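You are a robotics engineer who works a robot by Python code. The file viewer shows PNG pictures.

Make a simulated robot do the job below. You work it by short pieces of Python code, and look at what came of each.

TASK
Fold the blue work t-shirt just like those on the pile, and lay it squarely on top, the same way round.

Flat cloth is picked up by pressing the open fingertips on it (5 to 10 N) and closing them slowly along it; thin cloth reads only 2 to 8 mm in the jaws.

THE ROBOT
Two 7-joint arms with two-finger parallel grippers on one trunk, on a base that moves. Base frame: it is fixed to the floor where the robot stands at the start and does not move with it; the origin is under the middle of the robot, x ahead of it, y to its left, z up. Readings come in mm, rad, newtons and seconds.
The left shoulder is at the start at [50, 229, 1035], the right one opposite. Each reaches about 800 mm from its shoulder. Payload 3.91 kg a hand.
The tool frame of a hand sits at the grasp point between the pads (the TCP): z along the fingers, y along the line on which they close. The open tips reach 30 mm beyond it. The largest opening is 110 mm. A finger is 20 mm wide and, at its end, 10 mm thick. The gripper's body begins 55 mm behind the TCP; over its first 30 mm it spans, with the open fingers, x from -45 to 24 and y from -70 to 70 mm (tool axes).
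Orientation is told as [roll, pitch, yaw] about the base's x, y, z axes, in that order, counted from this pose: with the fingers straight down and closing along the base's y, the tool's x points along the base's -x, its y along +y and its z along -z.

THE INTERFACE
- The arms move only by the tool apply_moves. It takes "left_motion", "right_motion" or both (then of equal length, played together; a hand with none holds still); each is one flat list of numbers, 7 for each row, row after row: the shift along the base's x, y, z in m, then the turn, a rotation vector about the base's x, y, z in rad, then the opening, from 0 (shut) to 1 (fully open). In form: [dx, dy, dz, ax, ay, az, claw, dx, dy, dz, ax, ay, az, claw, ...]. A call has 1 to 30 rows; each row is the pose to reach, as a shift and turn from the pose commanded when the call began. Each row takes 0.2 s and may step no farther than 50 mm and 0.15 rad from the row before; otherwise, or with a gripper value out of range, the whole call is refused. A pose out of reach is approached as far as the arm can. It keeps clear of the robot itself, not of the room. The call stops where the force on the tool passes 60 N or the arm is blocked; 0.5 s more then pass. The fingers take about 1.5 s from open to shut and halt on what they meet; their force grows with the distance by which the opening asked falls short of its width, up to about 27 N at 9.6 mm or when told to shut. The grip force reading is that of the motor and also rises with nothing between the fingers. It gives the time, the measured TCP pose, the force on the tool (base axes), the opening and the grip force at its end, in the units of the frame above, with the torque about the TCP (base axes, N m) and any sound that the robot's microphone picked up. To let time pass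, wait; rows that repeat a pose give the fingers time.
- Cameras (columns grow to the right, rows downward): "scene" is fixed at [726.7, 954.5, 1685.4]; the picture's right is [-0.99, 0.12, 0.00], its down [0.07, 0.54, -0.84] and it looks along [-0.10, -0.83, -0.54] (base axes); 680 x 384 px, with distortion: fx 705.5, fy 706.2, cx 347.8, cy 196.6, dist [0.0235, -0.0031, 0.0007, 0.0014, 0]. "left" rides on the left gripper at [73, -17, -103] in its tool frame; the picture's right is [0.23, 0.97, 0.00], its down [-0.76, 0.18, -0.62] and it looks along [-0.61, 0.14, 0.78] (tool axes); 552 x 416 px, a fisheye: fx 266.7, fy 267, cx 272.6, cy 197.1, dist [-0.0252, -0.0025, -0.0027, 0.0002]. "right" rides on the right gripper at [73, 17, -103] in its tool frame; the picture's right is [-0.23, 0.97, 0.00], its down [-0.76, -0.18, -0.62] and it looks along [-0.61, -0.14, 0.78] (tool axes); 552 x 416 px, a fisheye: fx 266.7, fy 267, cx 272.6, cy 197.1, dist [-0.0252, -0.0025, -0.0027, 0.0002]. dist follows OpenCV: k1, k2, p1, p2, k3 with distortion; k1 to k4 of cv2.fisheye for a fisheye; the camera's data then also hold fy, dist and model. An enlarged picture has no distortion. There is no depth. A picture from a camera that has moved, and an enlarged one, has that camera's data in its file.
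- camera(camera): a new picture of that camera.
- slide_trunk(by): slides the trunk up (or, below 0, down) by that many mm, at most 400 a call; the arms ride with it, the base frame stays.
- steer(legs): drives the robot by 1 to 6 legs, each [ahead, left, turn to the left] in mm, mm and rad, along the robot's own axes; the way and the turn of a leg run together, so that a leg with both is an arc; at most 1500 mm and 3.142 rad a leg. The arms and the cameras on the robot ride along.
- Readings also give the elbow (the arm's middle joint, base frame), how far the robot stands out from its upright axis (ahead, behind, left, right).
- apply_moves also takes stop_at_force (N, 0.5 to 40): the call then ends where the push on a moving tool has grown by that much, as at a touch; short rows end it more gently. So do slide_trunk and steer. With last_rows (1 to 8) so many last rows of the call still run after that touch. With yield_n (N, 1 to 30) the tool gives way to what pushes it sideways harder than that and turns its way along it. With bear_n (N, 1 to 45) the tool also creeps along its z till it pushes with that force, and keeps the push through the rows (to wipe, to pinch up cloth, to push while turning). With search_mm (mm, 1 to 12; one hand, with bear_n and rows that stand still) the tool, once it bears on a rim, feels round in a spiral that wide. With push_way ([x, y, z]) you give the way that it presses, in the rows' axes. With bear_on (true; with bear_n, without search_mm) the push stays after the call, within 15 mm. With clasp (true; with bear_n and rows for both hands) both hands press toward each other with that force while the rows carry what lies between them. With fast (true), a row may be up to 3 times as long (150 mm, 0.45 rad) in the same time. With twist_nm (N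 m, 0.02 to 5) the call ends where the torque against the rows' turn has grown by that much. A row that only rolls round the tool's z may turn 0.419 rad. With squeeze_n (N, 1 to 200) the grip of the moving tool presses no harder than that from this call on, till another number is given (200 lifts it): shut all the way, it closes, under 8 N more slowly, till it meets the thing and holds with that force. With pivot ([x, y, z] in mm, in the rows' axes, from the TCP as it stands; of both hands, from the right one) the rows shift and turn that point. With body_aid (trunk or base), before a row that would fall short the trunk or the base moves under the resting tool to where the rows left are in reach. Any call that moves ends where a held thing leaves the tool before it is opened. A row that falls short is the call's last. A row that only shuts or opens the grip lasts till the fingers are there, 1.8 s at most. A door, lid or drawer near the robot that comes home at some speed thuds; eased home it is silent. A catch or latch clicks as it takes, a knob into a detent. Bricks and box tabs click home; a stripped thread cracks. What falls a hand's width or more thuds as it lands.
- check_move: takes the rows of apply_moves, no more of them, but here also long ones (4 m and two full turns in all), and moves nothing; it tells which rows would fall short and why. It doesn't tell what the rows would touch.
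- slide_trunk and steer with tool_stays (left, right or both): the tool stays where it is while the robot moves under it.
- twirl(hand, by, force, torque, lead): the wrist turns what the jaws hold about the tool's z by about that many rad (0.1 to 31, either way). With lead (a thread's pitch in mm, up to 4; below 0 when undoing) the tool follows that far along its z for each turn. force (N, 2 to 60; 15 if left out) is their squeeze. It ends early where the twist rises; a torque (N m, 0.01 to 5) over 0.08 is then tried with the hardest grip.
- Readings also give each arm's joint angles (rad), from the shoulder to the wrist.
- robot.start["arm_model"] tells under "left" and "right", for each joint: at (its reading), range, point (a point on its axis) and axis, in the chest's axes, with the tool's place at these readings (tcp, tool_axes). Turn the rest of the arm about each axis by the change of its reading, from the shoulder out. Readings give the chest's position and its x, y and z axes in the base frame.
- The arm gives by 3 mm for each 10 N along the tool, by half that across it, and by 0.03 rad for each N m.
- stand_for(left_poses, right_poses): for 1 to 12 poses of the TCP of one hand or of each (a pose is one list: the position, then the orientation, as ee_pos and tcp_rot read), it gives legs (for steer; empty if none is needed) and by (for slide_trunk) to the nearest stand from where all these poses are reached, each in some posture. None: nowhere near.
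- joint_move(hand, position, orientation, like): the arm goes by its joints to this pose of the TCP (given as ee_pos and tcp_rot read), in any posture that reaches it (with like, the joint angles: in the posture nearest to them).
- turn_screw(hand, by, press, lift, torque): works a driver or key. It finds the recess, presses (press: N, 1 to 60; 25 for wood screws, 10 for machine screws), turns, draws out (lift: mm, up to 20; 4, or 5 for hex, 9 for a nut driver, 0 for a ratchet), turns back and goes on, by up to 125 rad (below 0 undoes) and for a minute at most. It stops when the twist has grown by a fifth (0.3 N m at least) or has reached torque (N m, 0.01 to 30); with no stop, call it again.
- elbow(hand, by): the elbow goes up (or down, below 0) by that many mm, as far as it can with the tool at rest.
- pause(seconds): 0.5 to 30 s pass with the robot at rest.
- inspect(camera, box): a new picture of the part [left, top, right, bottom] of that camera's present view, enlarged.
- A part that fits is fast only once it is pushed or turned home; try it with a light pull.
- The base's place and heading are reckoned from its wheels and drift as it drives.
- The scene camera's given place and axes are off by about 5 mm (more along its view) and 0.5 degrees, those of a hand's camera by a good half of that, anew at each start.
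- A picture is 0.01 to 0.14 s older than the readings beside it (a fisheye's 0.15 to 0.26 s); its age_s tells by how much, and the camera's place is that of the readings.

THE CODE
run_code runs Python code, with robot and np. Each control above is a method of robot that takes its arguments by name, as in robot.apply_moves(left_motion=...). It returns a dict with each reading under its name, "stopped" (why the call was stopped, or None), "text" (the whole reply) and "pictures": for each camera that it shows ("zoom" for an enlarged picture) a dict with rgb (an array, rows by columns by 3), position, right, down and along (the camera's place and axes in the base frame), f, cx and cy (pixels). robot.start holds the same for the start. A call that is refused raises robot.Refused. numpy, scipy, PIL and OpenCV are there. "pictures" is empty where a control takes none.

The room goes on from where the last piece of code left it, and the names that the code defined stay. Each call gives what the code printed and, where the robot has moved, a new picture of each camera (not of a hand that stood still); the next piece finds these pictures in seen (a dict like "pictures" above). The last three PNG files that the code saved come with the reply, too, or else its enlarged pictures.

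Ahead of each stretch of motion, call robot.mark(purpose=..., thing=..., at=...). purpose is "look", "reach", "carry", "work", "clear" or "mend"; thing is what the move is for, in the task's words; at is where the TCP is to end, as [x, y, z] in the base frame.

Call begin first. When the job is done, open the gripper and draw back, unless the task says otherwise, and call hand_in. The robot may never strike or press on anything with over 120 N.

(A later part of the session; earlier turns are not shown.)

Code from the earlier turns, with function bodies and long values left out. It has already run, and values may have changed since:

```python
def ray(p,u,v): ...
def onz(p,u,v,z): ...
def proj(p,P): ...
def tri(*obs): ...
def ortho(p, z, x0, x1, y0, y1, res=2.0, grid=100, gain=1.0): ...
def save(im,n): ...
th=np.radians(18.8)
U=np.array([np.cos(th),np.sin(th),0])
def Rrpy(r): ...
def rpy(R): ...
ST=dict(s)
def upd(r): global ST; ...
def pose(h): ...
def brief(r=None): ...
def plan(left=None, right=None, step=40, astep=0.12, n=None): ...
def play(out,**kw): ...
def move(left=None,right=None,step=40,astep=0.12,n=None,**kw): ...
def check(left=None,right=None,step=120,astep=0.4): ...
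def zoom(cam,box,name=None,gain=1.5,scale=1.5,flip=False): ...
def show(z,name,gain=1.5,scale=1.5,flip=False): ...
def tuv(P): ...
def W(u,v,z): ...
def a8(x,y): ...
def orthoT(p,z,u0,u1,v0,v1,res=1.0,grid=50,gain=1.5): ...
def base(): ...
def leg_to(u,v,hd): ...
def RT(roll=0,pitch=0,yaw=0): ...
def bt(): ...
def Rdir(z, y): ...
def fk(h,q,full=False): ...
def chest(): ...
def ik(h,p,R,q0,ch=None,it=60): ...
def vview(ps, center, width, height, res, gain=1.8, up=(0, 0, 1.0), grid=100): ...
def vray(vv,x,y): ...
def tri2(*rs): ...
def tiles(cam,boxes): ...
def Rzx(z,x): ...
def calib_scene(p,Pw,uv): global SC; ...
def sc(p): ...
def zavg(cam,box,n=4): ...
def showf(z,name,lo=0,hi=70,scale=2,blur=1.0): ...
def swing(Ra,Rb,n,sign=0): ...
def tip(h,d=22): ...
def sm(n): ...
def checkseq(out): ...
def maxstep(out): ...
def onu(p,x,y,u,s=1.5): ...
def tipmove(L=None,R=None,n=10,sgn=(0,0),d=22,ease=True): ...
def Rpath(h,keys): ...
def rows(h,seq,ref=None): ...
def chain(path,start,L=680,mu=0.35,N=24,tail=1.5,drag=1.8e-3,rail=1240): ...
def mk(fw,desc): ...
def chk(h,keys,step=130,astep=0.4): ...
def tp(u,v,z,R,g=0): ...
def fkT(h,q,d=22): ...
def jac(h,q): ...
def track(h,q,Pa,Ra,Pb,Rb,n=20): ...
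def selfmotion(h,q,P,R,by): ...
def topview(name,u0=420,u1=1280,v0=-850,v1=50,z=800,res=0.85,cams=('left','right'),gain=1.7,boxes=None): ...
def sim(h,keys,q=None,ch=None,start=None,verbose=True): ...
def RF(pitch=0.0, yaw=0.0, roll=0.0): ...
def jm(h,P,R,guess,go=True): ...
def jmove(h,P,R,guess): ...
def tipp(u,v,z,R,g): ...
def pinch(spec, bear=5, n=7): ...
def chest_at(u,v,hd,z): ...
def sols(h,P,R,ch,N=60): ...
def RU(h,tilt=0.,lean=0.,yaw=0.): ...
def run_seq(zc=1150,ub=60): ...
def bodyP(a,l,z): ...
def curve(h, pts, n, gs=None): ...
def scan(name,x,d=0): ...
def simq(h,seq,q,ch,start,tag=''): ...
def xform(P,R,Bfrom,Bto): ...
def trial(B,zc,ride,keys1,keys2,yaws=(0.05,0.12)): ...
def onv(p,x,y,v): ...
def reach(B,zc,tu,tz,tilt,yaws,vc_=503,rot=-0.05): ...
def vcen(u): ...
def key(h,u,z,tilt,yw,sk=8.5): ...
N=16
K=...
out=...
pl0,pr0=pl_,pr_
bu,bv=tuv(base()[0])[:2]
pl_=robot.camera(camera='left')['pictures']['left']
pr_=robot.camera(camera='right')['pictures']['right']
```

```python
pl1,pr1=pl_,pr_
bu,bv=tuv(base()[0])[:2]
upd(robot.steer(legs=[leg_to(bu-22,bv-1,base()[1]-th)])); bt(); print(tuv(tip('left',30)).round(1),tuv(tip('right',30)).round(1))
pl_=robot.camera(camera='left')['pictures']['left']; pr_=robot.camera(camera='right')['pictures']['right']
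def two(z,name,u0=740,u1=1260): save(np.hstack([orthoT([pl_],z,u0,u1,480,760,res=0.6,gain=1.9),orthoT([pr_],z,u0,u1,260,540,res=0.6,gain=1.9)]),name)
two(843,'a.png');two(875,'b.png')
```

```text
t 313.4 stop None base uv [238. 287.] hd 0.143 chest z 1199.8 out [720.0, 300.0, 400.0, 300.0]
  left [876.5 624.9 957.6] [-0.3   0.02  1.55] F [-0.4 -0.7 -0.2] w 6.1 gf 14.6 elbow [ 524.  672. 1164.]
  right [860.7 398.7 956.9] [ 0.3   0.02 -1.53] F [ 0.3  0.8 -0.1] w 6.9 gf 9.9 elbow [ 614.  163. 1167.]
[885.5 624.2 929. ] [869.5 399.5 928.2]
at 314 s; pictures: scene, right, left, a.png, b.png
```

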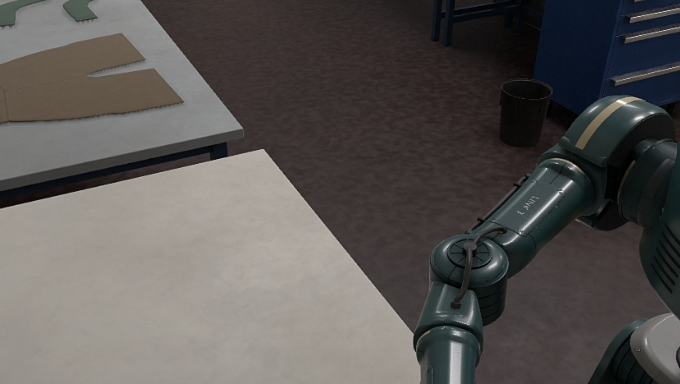

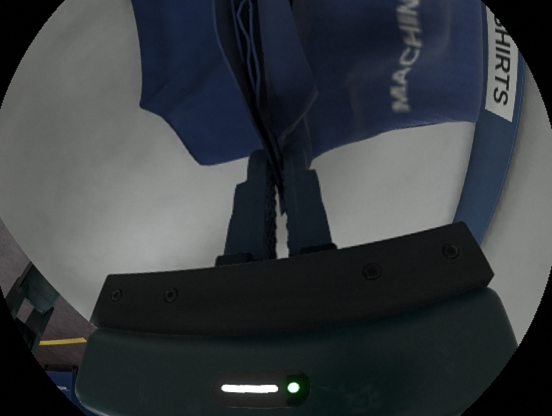

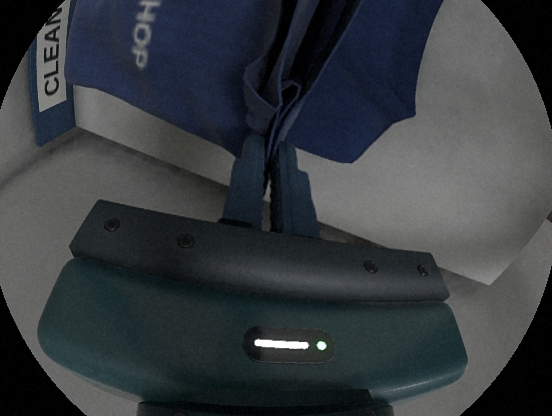

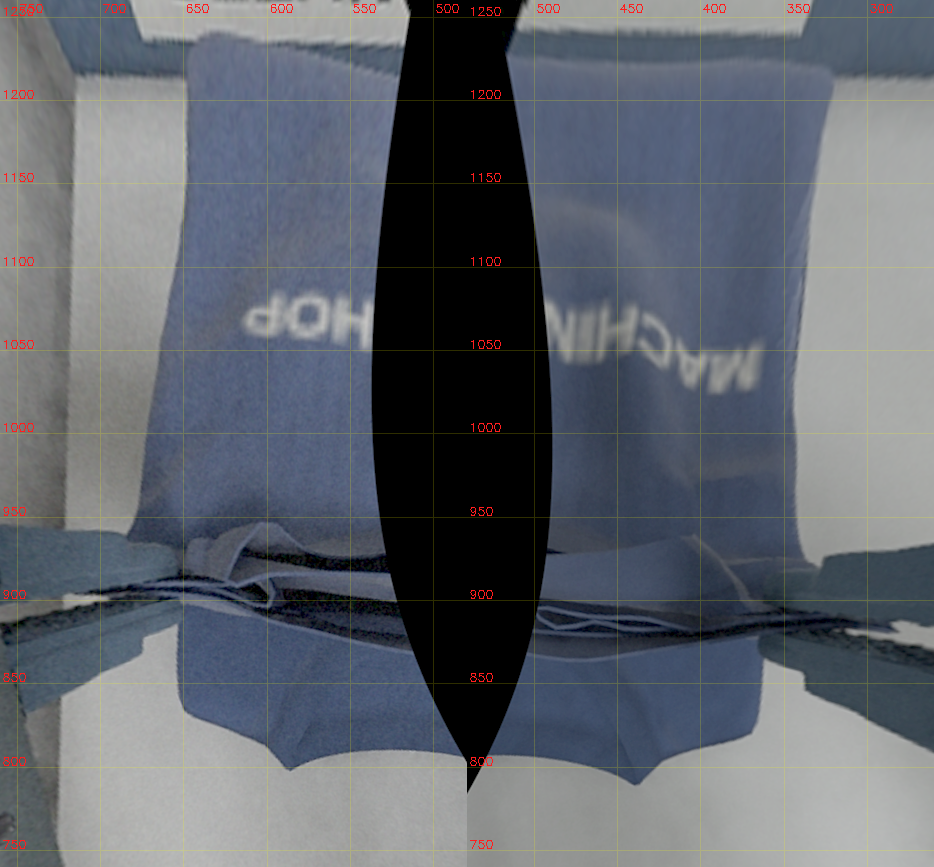

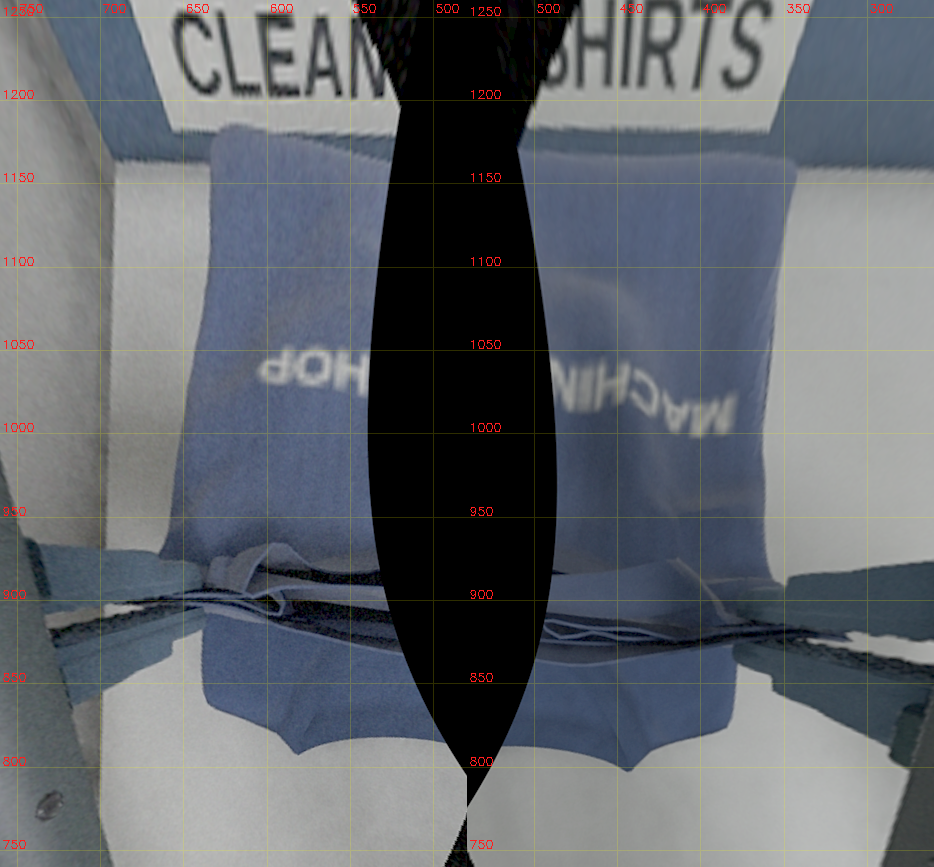

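```python
c0,C0=chest(); b0,h0=base()
out={'left':curve('left',[(875,622.5,868,RU('left',0.38,0.02,-0.03))],5),'right':curve('right',[(859,397.5,868,RU('right',0.38,0.02,0.0))],5)}
for h in out: simq(h,out[h],np.array(ST[h+'_joint angles']),chest(),pose(h))
checkseq(out)
```

```text
left           q [ 1.33  0.51 -1.54  0.92 -1.77  1.   -1.3 ] elbow [ 506.  690. 1134.] max v 690 err 0.1 min j4 j5 j6 0.8 -1.77 1.0
  right          q [ 1.37 -0.07 -1.69  0.81 -1.99  1.17 -0.43] elbow [ 613.  150. 1137.] max v 161 err 0.1 min j4 j5 j6 0.7 -1.99 1.17
every row is in reach
at 315 s; pictures: scene
```

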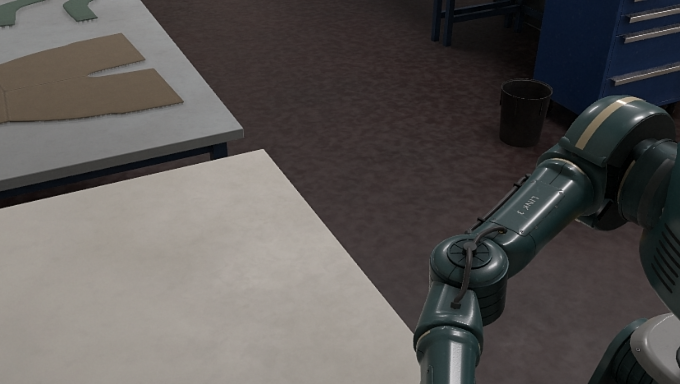

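```python
play(out); bt(); print(tuv(tip('left',30)).round(1),tuv(tip('right',30)).round(1))
pl_=robot.camera(camera='left')['pictures']['left']; pr_=robot.camera(camera='right')['pictures']['right']
two(843,'a.png',760,1060)
zl=zoom('left',[130,0,450,270],'zl.png',gain=2.2,scale=1.5)
zr=zoom('right',[110,0,430,270],'zr.png',gain=2.2,scale=1.5)
```

```text
t 316.6 stop None base uv [238. 287.] hd 0.143 chest z 1199.9 out [700.0, 300.0, 420.0, 300.0]
  left [864.3 622.2 899. ] [-0.39  0.02  1.53] F [-0.9 -2.   5.5] w 6.3 gf 14.7 elbow [ 506.  692. 1134.]
  right [847.4 397.3 898.6] [ 0.39  0.02 -1.56] F [0.3 1.5 5.3] w 7.1 gf 10.5 elbow [ 613.  148. 1138.]
[875.6 621.1 871.2] [858.8 398.  870.8]
at 317 s; pictures: scene, right, left, a.png, zl.png, zr.png
```

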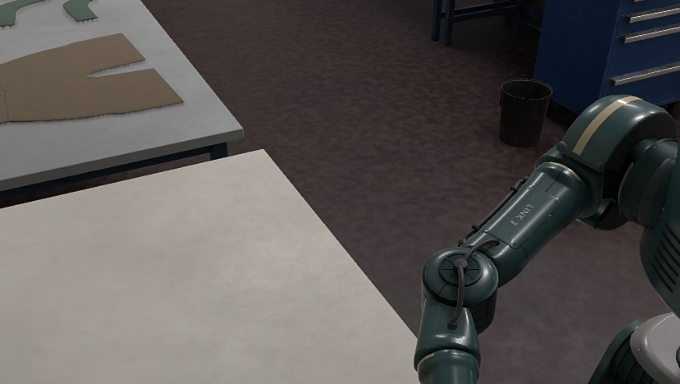

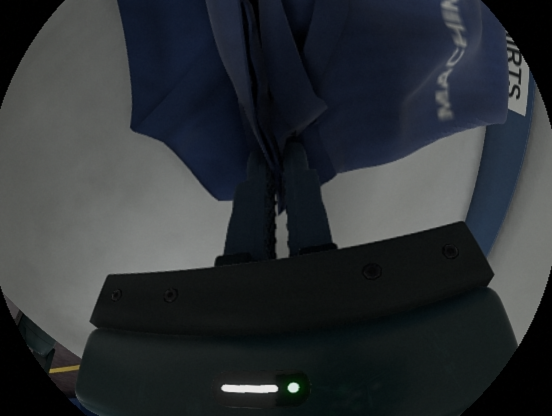

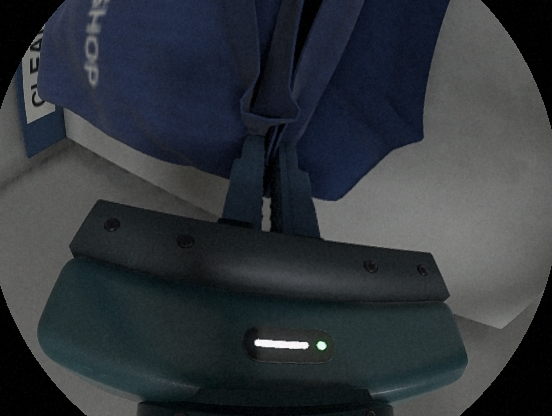

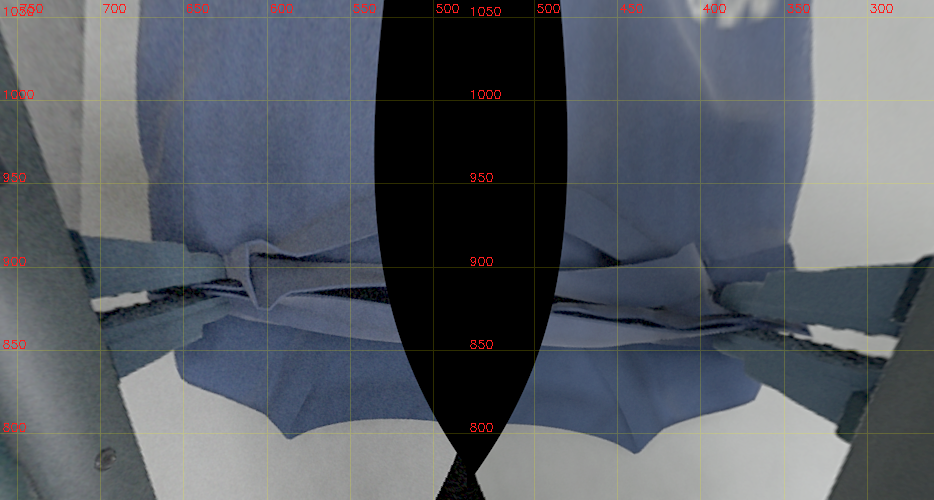

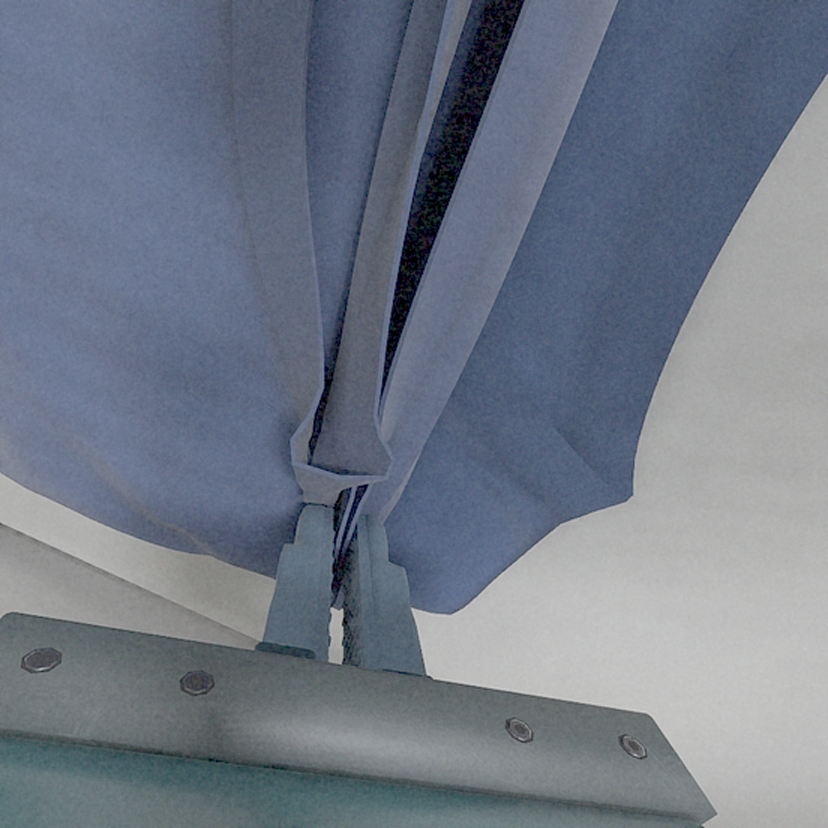

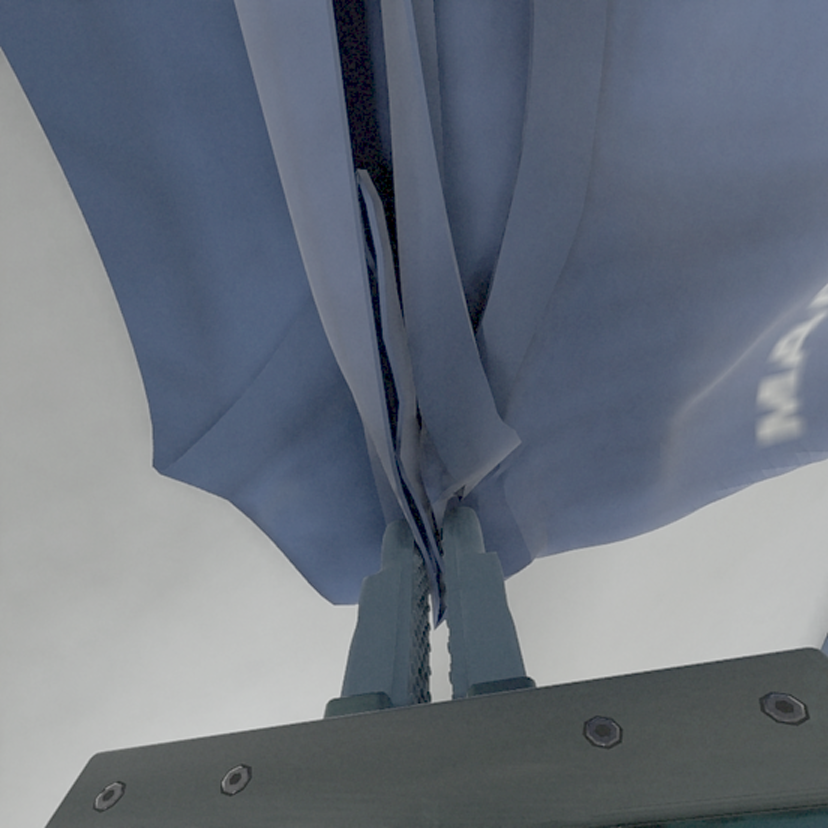

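```python
robot.mark(purpose='clear',thing='folded blue t-shirt on the pile',at=W(760,510,960).round().tolist())
out={'left':curve('left',[(864,621.5,878,RU('left',0.35,0.02,-0.03)),(848,622.5,885,RU('left',0.27,0.02,-0.03))],5,gs=[0.27,0.5]),
     'right':curve('right',[(847,398.5,878,RU('right',0.35,0.02,0.0)),(831,399.5,885,RU('right',0.27,0.02,0.0))],5,gs=[0.27,0.5])}
for h in out: simq(h,out[h],np.array(ST[h+'_joint angles']),chest(),pose(h))
if checkseq(out):
    play(out); bt(); print(tuv(tip('left',30)).round(1),tuv(tip('right',30)).round(1))
    pl_=robot.camera(camera='left')['pictures']['left']; pr_=robot.camera(camera='right')['pictures']['right']
    two(865,'a.png',760,1060)
    zl=zoom('left',[130,0,450,270],'zl.png',gain=2.2,scale=1.5)
    zr=zoom('right',[110,0,430,270],'zr.png',gain=2.2,scale=1.5)
```

```text
left           q [ 1.37  0.55 -1.55  0.99 -1.73  1.15 -1.28] elbow [ 502.  700. 1146.] max v 700 err 0.0 min j4 j5 j6 0.94 -1.77 1.01
  right          q [ 1.4  -0.05 -1.65  0.88 -1.9   1.27 -0.44] elbow [ 616.  143. 1146.] max v 147 err 0.0 min j4 j5 j6 0.83 -1.99 1.17
every row is in reach
t 318.2 stop None base uv [238. 287.] hd 0.143 chest z 1199.7 out [690.0, 300.0, 430.0, 300.0]
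  left [839.9 624.7 910.7] [-0.26  0.01  1.54] F [-0.5 -0.2 -0.2] w 54.8 gf 0.1 elbow [ 503.  699. 1145.]
  right [823.4 398.7 911.1] [ 0.26  0.01 -1.57] F [ 0.4  0.2 -0.1] w 54.8 gf 0.1 elbow [ 616.  145. 1145.]
[847.6 624.1 881.7] [831.2 399.1 882.1]
at 318 s; pictures: scene, right, left, a.png, zl.png, zr.png
```

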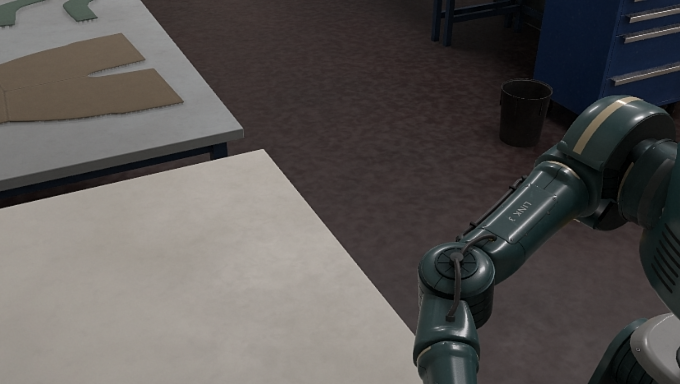

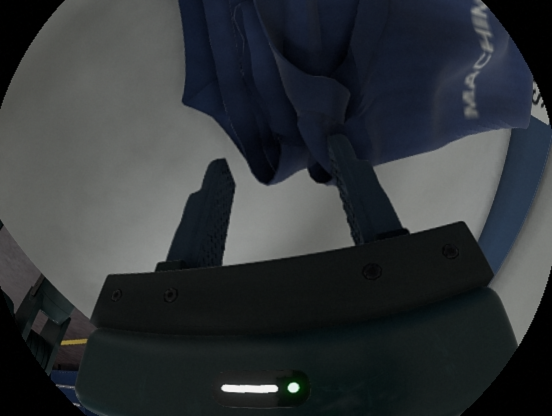

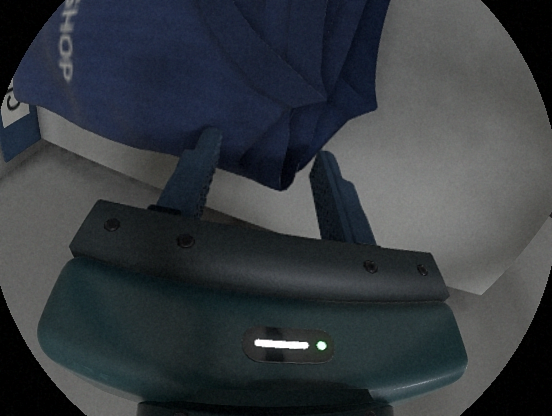

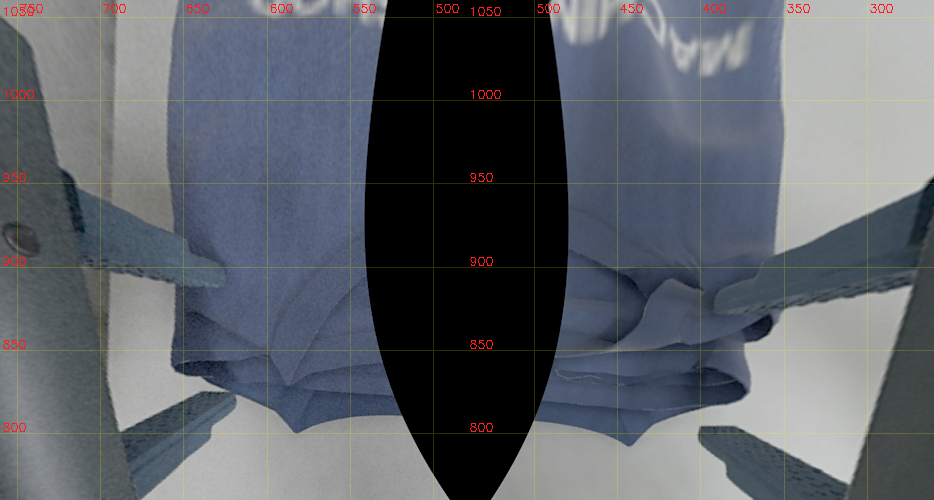

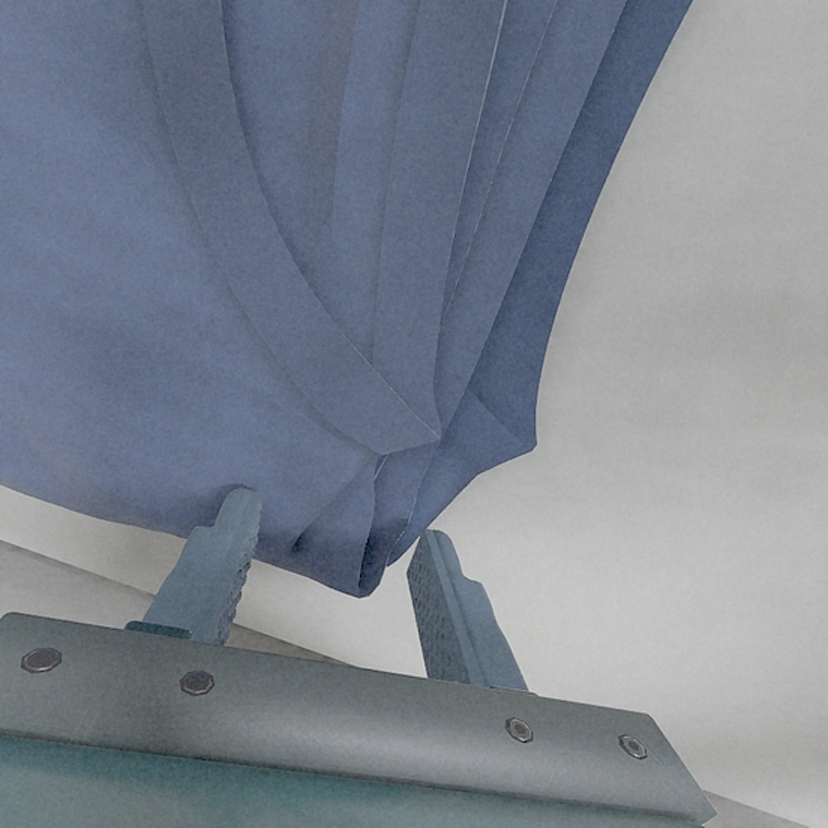

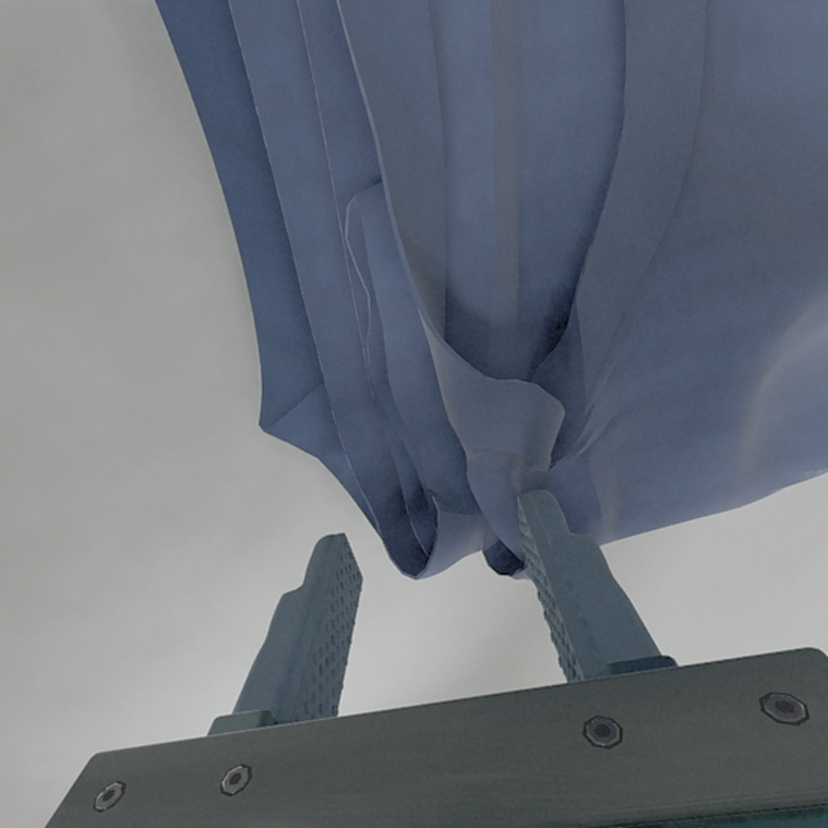

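```python
zl3=zoom('left',[0,0,200,200],'zl.png',gain=2.2,scale=1.5); zr3=zoom('right',[352,0,552,200],'zr.png',gain=2.2,scale=1.5)
zl4=zoom('left',[200,20,400,220]); zr4=zoom('right',[170,20,370,220])
save(np.hstack([orthoT([pl_,zl4],876,780,940,540,690,res=0.3,grid=10,gain=2.1),orthoT([pr_,zr4],876,780,940,335,485,res=0.3,grid=10,gain=2.1)]),'a.png')
print(tuv(np.array(pl_['position'])).round(),tuv(np.array(pr_['position'])).round())
for z in (860,870,880,890): print(z,tuv(onz(pl_,13,102,z)).round(),tuv(onz(pr_,530,127,z)).round())
```

```text
[ 829.  552. 1016.] [ 813.  471. 1015.]
860 [1250.  650.  860.] [1239.  319.  860.]
870 [1223.  644.  870.] [1212.  329.  870.]
880 [1196.  637.  880.] [1184.  338.  880.]
890 [1169.  631.  890.] [1157.  348.  890.]
at 318 s; pictures: zl.png, zr.png, a.png
```

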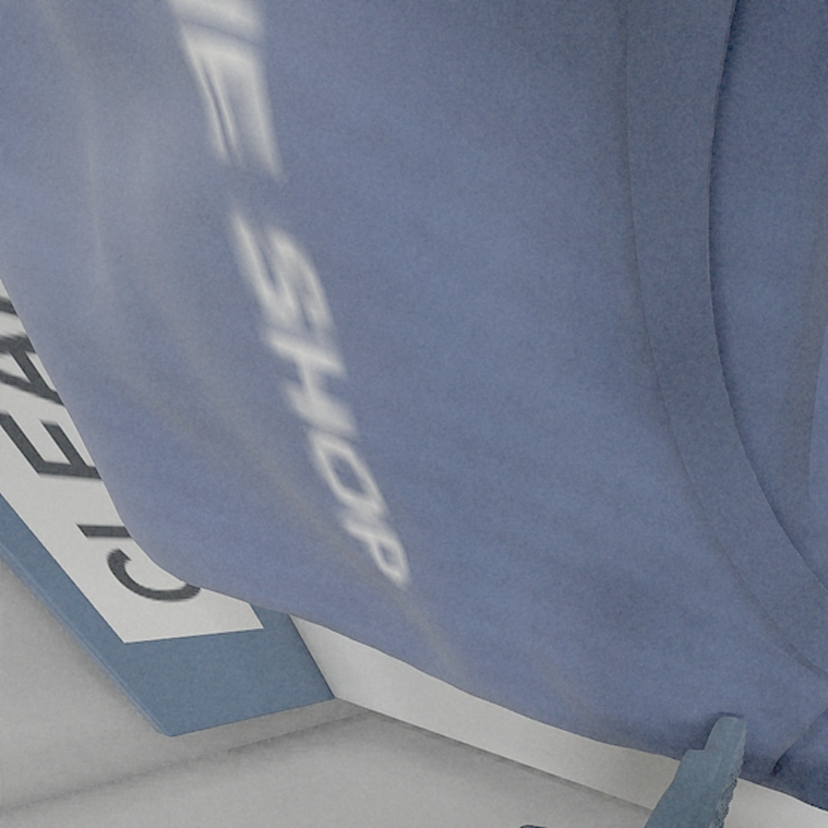

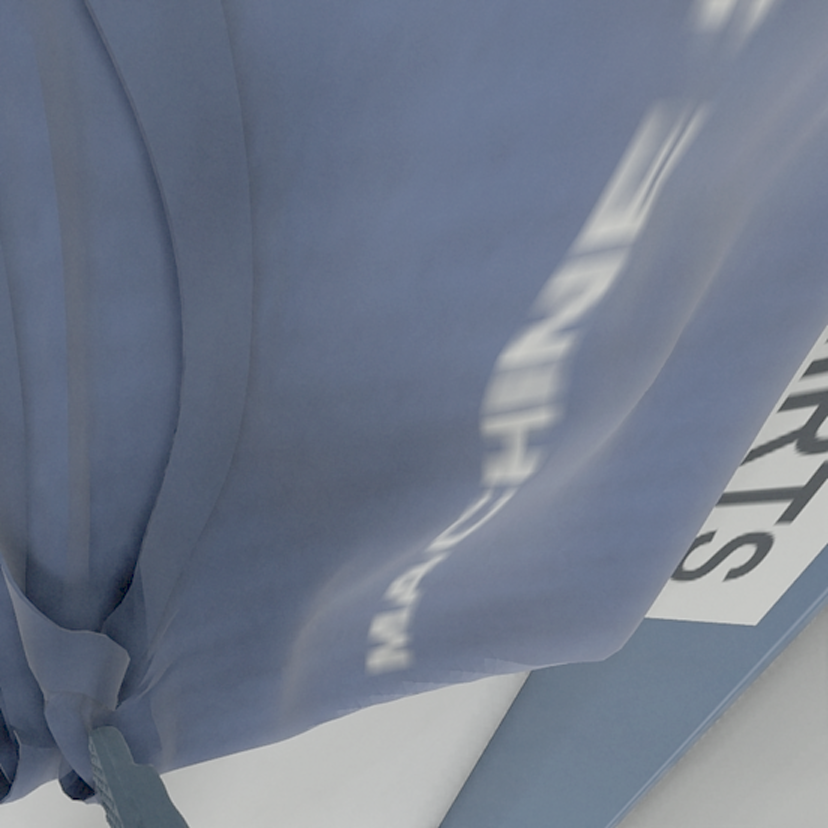

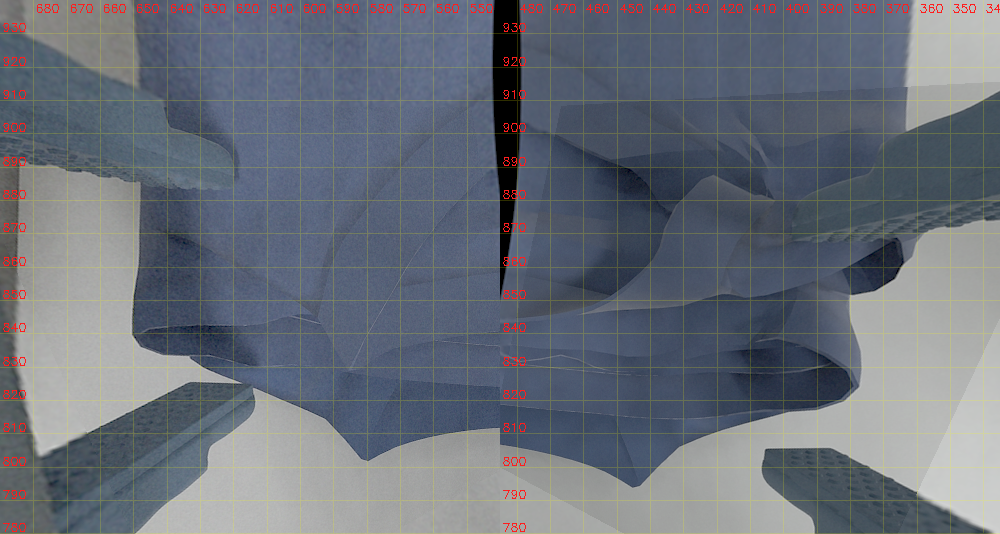

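```python
robot.mark(purpose='mend',thing='shoulders and collar of the blue t-shirt: draw them flat over the hem',at=W(845,515,902).round().tolist())
RL=RU('left',0.26,0.02,-0.03);RR=RU('right',0.26,0.02,-0.02);gl,gr_=38/110,46/110
out={'left':curve('left',[(853,625,895,RL),(867,626,895,RL),(869.5,626,884,RL)],6,gs=[0.48,gl,gl]),
     'right':curve('right',[(837,401,900,RR),(853,405,900,RR),(855.5,406,885,RR)],6,gs=[0.5,gr_,gr_])}
if checkseq(out):
    play(out)
    move(left=[tipp(869.5,626,870,RL,gl)],right=[tipp(855.5,406,871,RR,gr_)],step=3,stop_at_force=2.5)
    bt(); print(tuv(tip('left',30)).round(1),tuv(tip('right',30)).round(1),tuv(ST['left_wrist_torque']).round(3),tuv(ST['right_wrist_torque']).round(3))
    pl_=robot.camera(camera='left')['pictures']['left']; pr_=robot.camera(camera='right')['pictures']['right']
    zl=zoom('left',[160,30,400,250],'zl.png',gain=2.2,scale=1.5)
    zr=zoom('right',[150,30,390,250],'zr.png',gain=2.2,scale=1.5)
```

```text
every row is in reach
t 321.3 stop None base uv [238. 287.] hd 0.143 chest z 1199.8 out [710.0, 300.0, 400.0, 300.0]
  left [862.3 626.5 900. ] [-0.26  0.02  1.53] F [-0.6 -0.5 -0.2] w 38.9 gf 0.1 elbow [ 521.  670. 1138.]
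  right [848.3 404.4 899.7] [ 0.26  0.02 -1.59] F [0.1 0.4 0.4] w 45.8 gf 0.0 elbow [ 603.  181. 1138.]
[869.9 625.7 871. ] [855.9 404.8 870.7] [ 0.075 -0.089  0.03 ] [-0.044  0.026  0.   ]
at 321 s; pictures: scene, right, left, zl.png, zr.png
```

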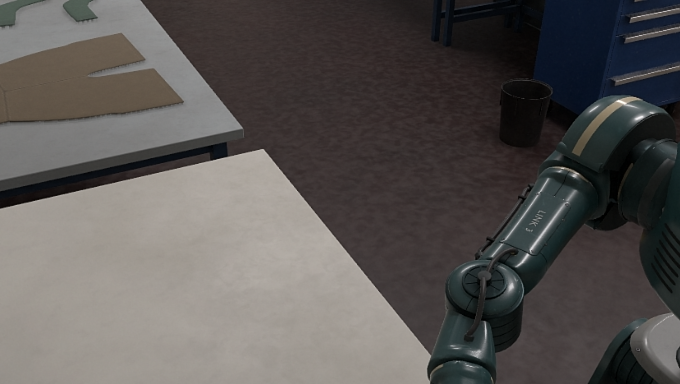

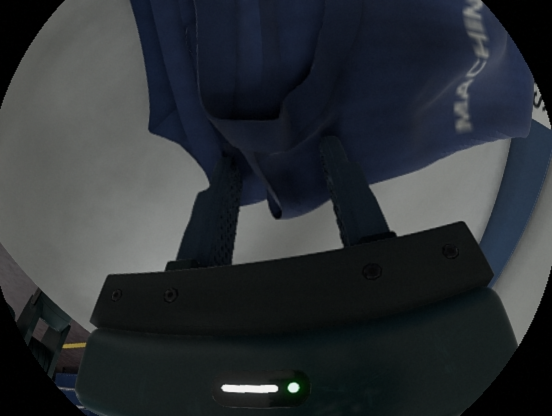

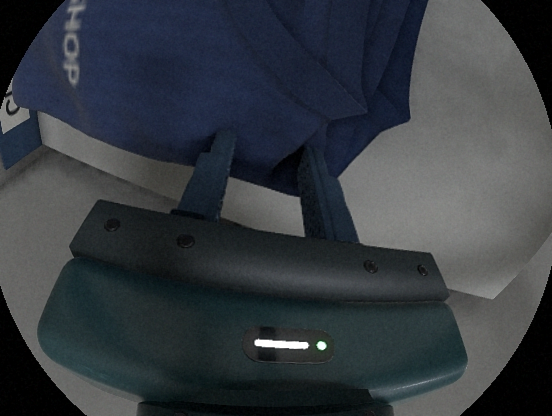

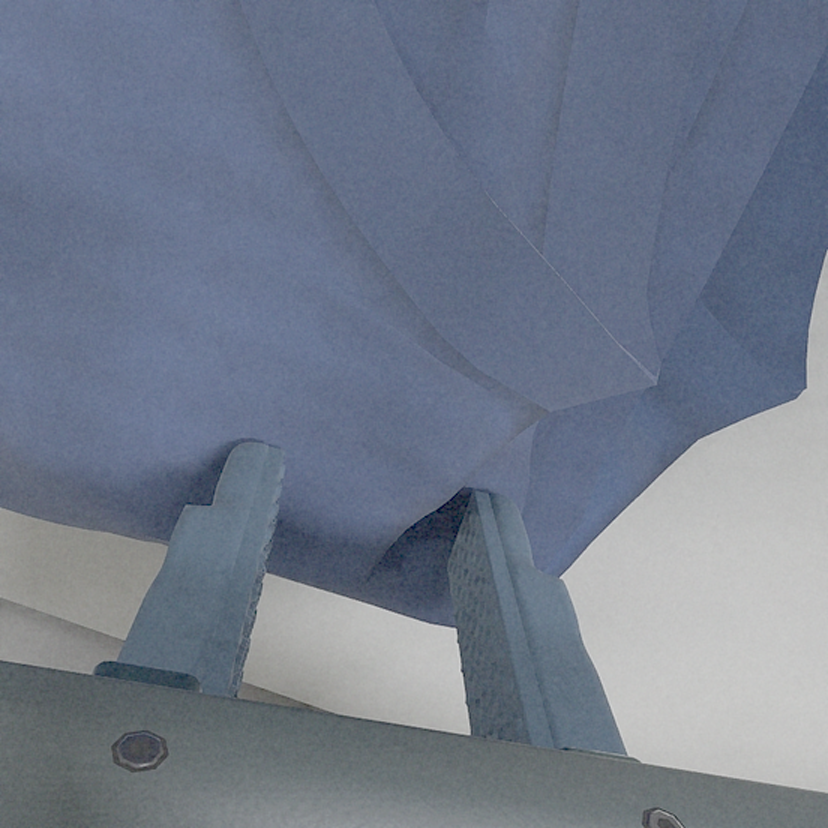

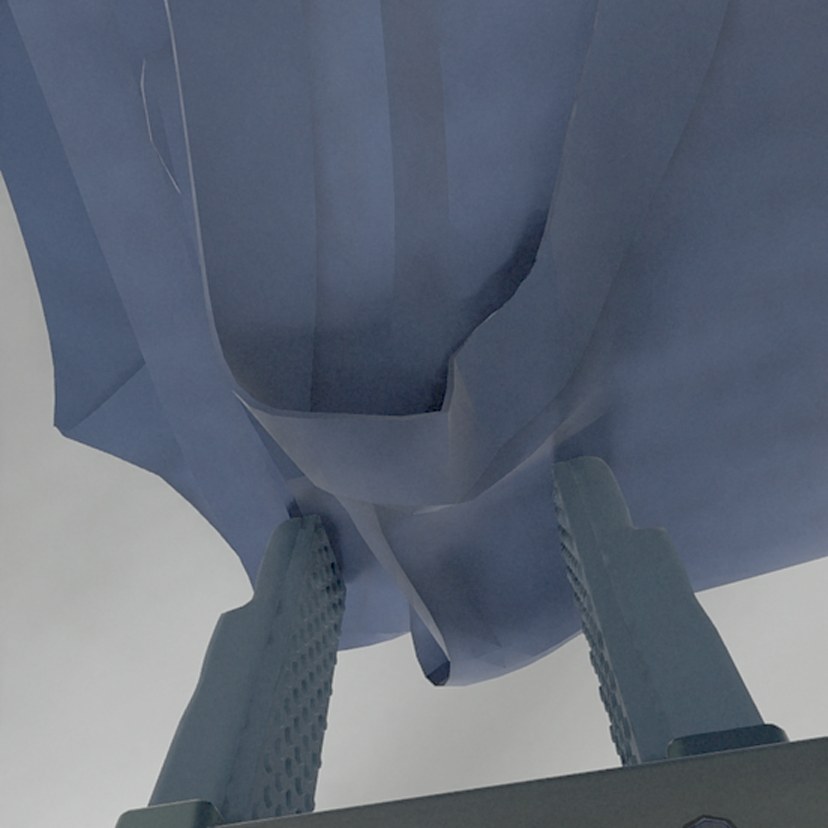

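```python
move(left=[tipp(869.5,626,859,RL,gl)],right=[tipp(855.5,405,860,RR,gr_)],step=3,stop_at_force=2.0)
bt(); print(tuv(tip('left',30)).round(1),tuv(tip('right',30)).round(1),tuv(ST['left_wrist_torque']).round(3),tuv(ST['right_wrist_torque']).round(3))
pl_=robot.camera(camera='left')['pictures']['left']; pr_=robot.camera(camera='right')['pictures']['right']
zl=zoom('left',[160,30,400,250],'zl.png',gain=2.2,scale=1.5)
zr=zoom('right',[150,30,390,250],'zr.png',gain=2.2,scale=1.5)
```

```text
STOP stopped in row 3 (left hand): the force on the tool changed by as much as was asked; the commanded pose now lies on the row's line, as far along as the tool got
t 322.4 stop stopped in row 3 (left hand): the force on the tool changed by as much as was asked; the commanded pose now lies on the row's line, as far along as the tool got base uv [238. 287.] hd 0.143 chest z 1199.7 out [710.0, 300.0, 400.0, 300.0]
  left [862.3 627.  898.9] [-0.26  0.02  1.53] F [-0.4 -0.3  1. ] w 38.6 gf 0.1 elbow [ 521.  669. 1137.]
  right [847.7 404.4 898.7] [ 0.26  0.02 -1.59] F [0.6 0.5 1.3] w 45.8 gf 0.1 elbow [ 603.  181. 1138.]
[869.9 626.1 869.9] [855.4 404.8 869.7] [ 0.044 -0.057  0.02 ] [-0.05  0.07 -0.01]
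at 322 s; pictures: scene, zl.png, zr.png
```

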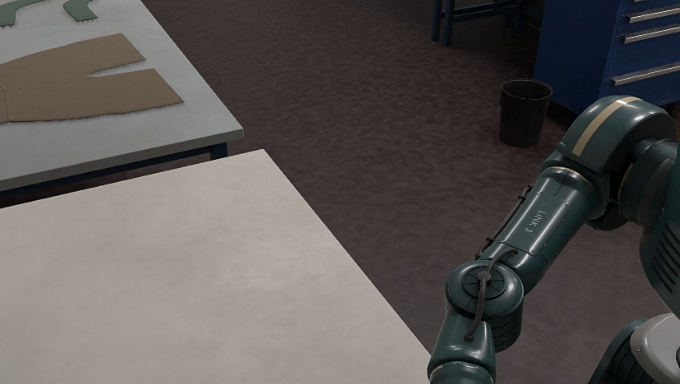

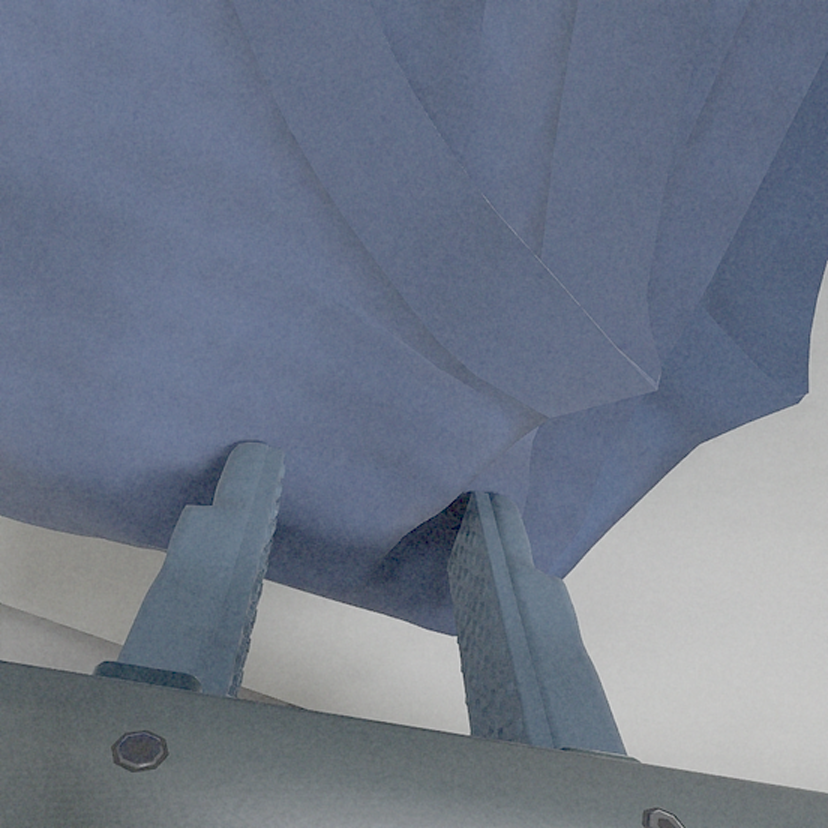

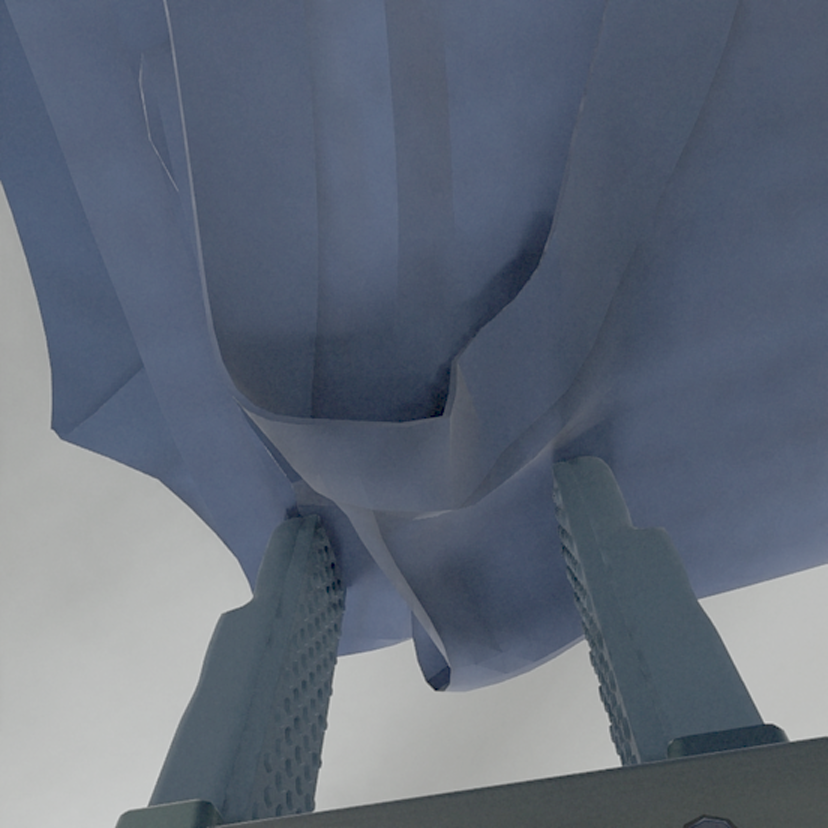

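```python
def padpose(h,near,tilt,w,yw):
    R=RU(h,tilt,0.02,yw); c=R[:,1]*np.sign(R[:,1]@U)   # closing axis, toward the far finger
    return (near+c*w/2-30*R[:,2],R,w/110)
def nearpad(h):
    p,R=pose(h); c=R[:,1]*np.sign(R[:,1]@U); return p+30*R[:,2]-c*ST[h+'_grip_width']/2
NP={h:nearpad(h) for h in ('left','right')}; print({h:tuv(x).round(1) for h,x in NP.items()})
n=5
out={'left':[padpose('left',NP['left']+[0,0,-0.5+0.9*k/n],0.26+0.13*k/n,38-18*k/n,-0.03) for k in range(1,n+1)],
     'right':[padpose('right',NP['right']+[0,0,-0.5+0.7*k/n],0.26+0.08*k/n,46-20*k/n,-0.02) for k in range(1,n+1)]}
simq('left',out['left'],np.array(ST['left_joint angles']),chest(),pose('left'))
plA,prA=pl_,pr_
play(out); bt(); print({h:tuv(nearpad(h)).round(1) for h in NP})
pl_=robot.camera(camera='left')['pictures']['left']; pr_=robot.camera(camera='right')['pictures']['right']
zl=zoom('left',[160,30,400,250],'zl.png',gain=2.2,scale=1.5)
zr=zoom('right',[150,30,390,250],'zr.png',gain=2.2,scale=1.5)
save(np.hstack([orthoT([x],886,780,1220,*vv,res=0.8,gain=2.1) for x,vv in ((plA,(520,680)),(pl_,(520,680)),(prA,(330,490)),(pr_,(330,490)))]),'a.png')
```

```text
{'left': array([851.2, 626.8, 865. ]), 'right': array([833.3, 405.2, 863.9])}
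  left           q [ 1.33  0.58 -1.55  1.04 -1.8   0.99 -1.24] elbow [ 493.  709. 1135.] max v 709 err 0.1 min j4 j5 j6 0.79 -1.8 0.99
t 324.5 stop None base uv [238. 287.] hd 0.143 chest z 1199.7 out [690.0, 300.0, 440.0, 300.0]
  left [848.8 627.3 897.3] [-0.39  0.02  1.54] F [ 0.2 -1.   1.7] w 20.2 gf 0.1 elbow [ 493.  709. 1135.]
  right [836.3 405.3 896.1] [ 0.34  0.02 -1.58] F [ 0.4 -0.3  1.9] w 25.6 gf 0.2 elbow [ 611.  157. 1138.]
{'left': array([850.9, 626.6, 865.7]), 'right': array([834.3, 405.9, 863.6])}
at 325 s; pictures: scene, right, left, zl.png, zr.png, a.png
```

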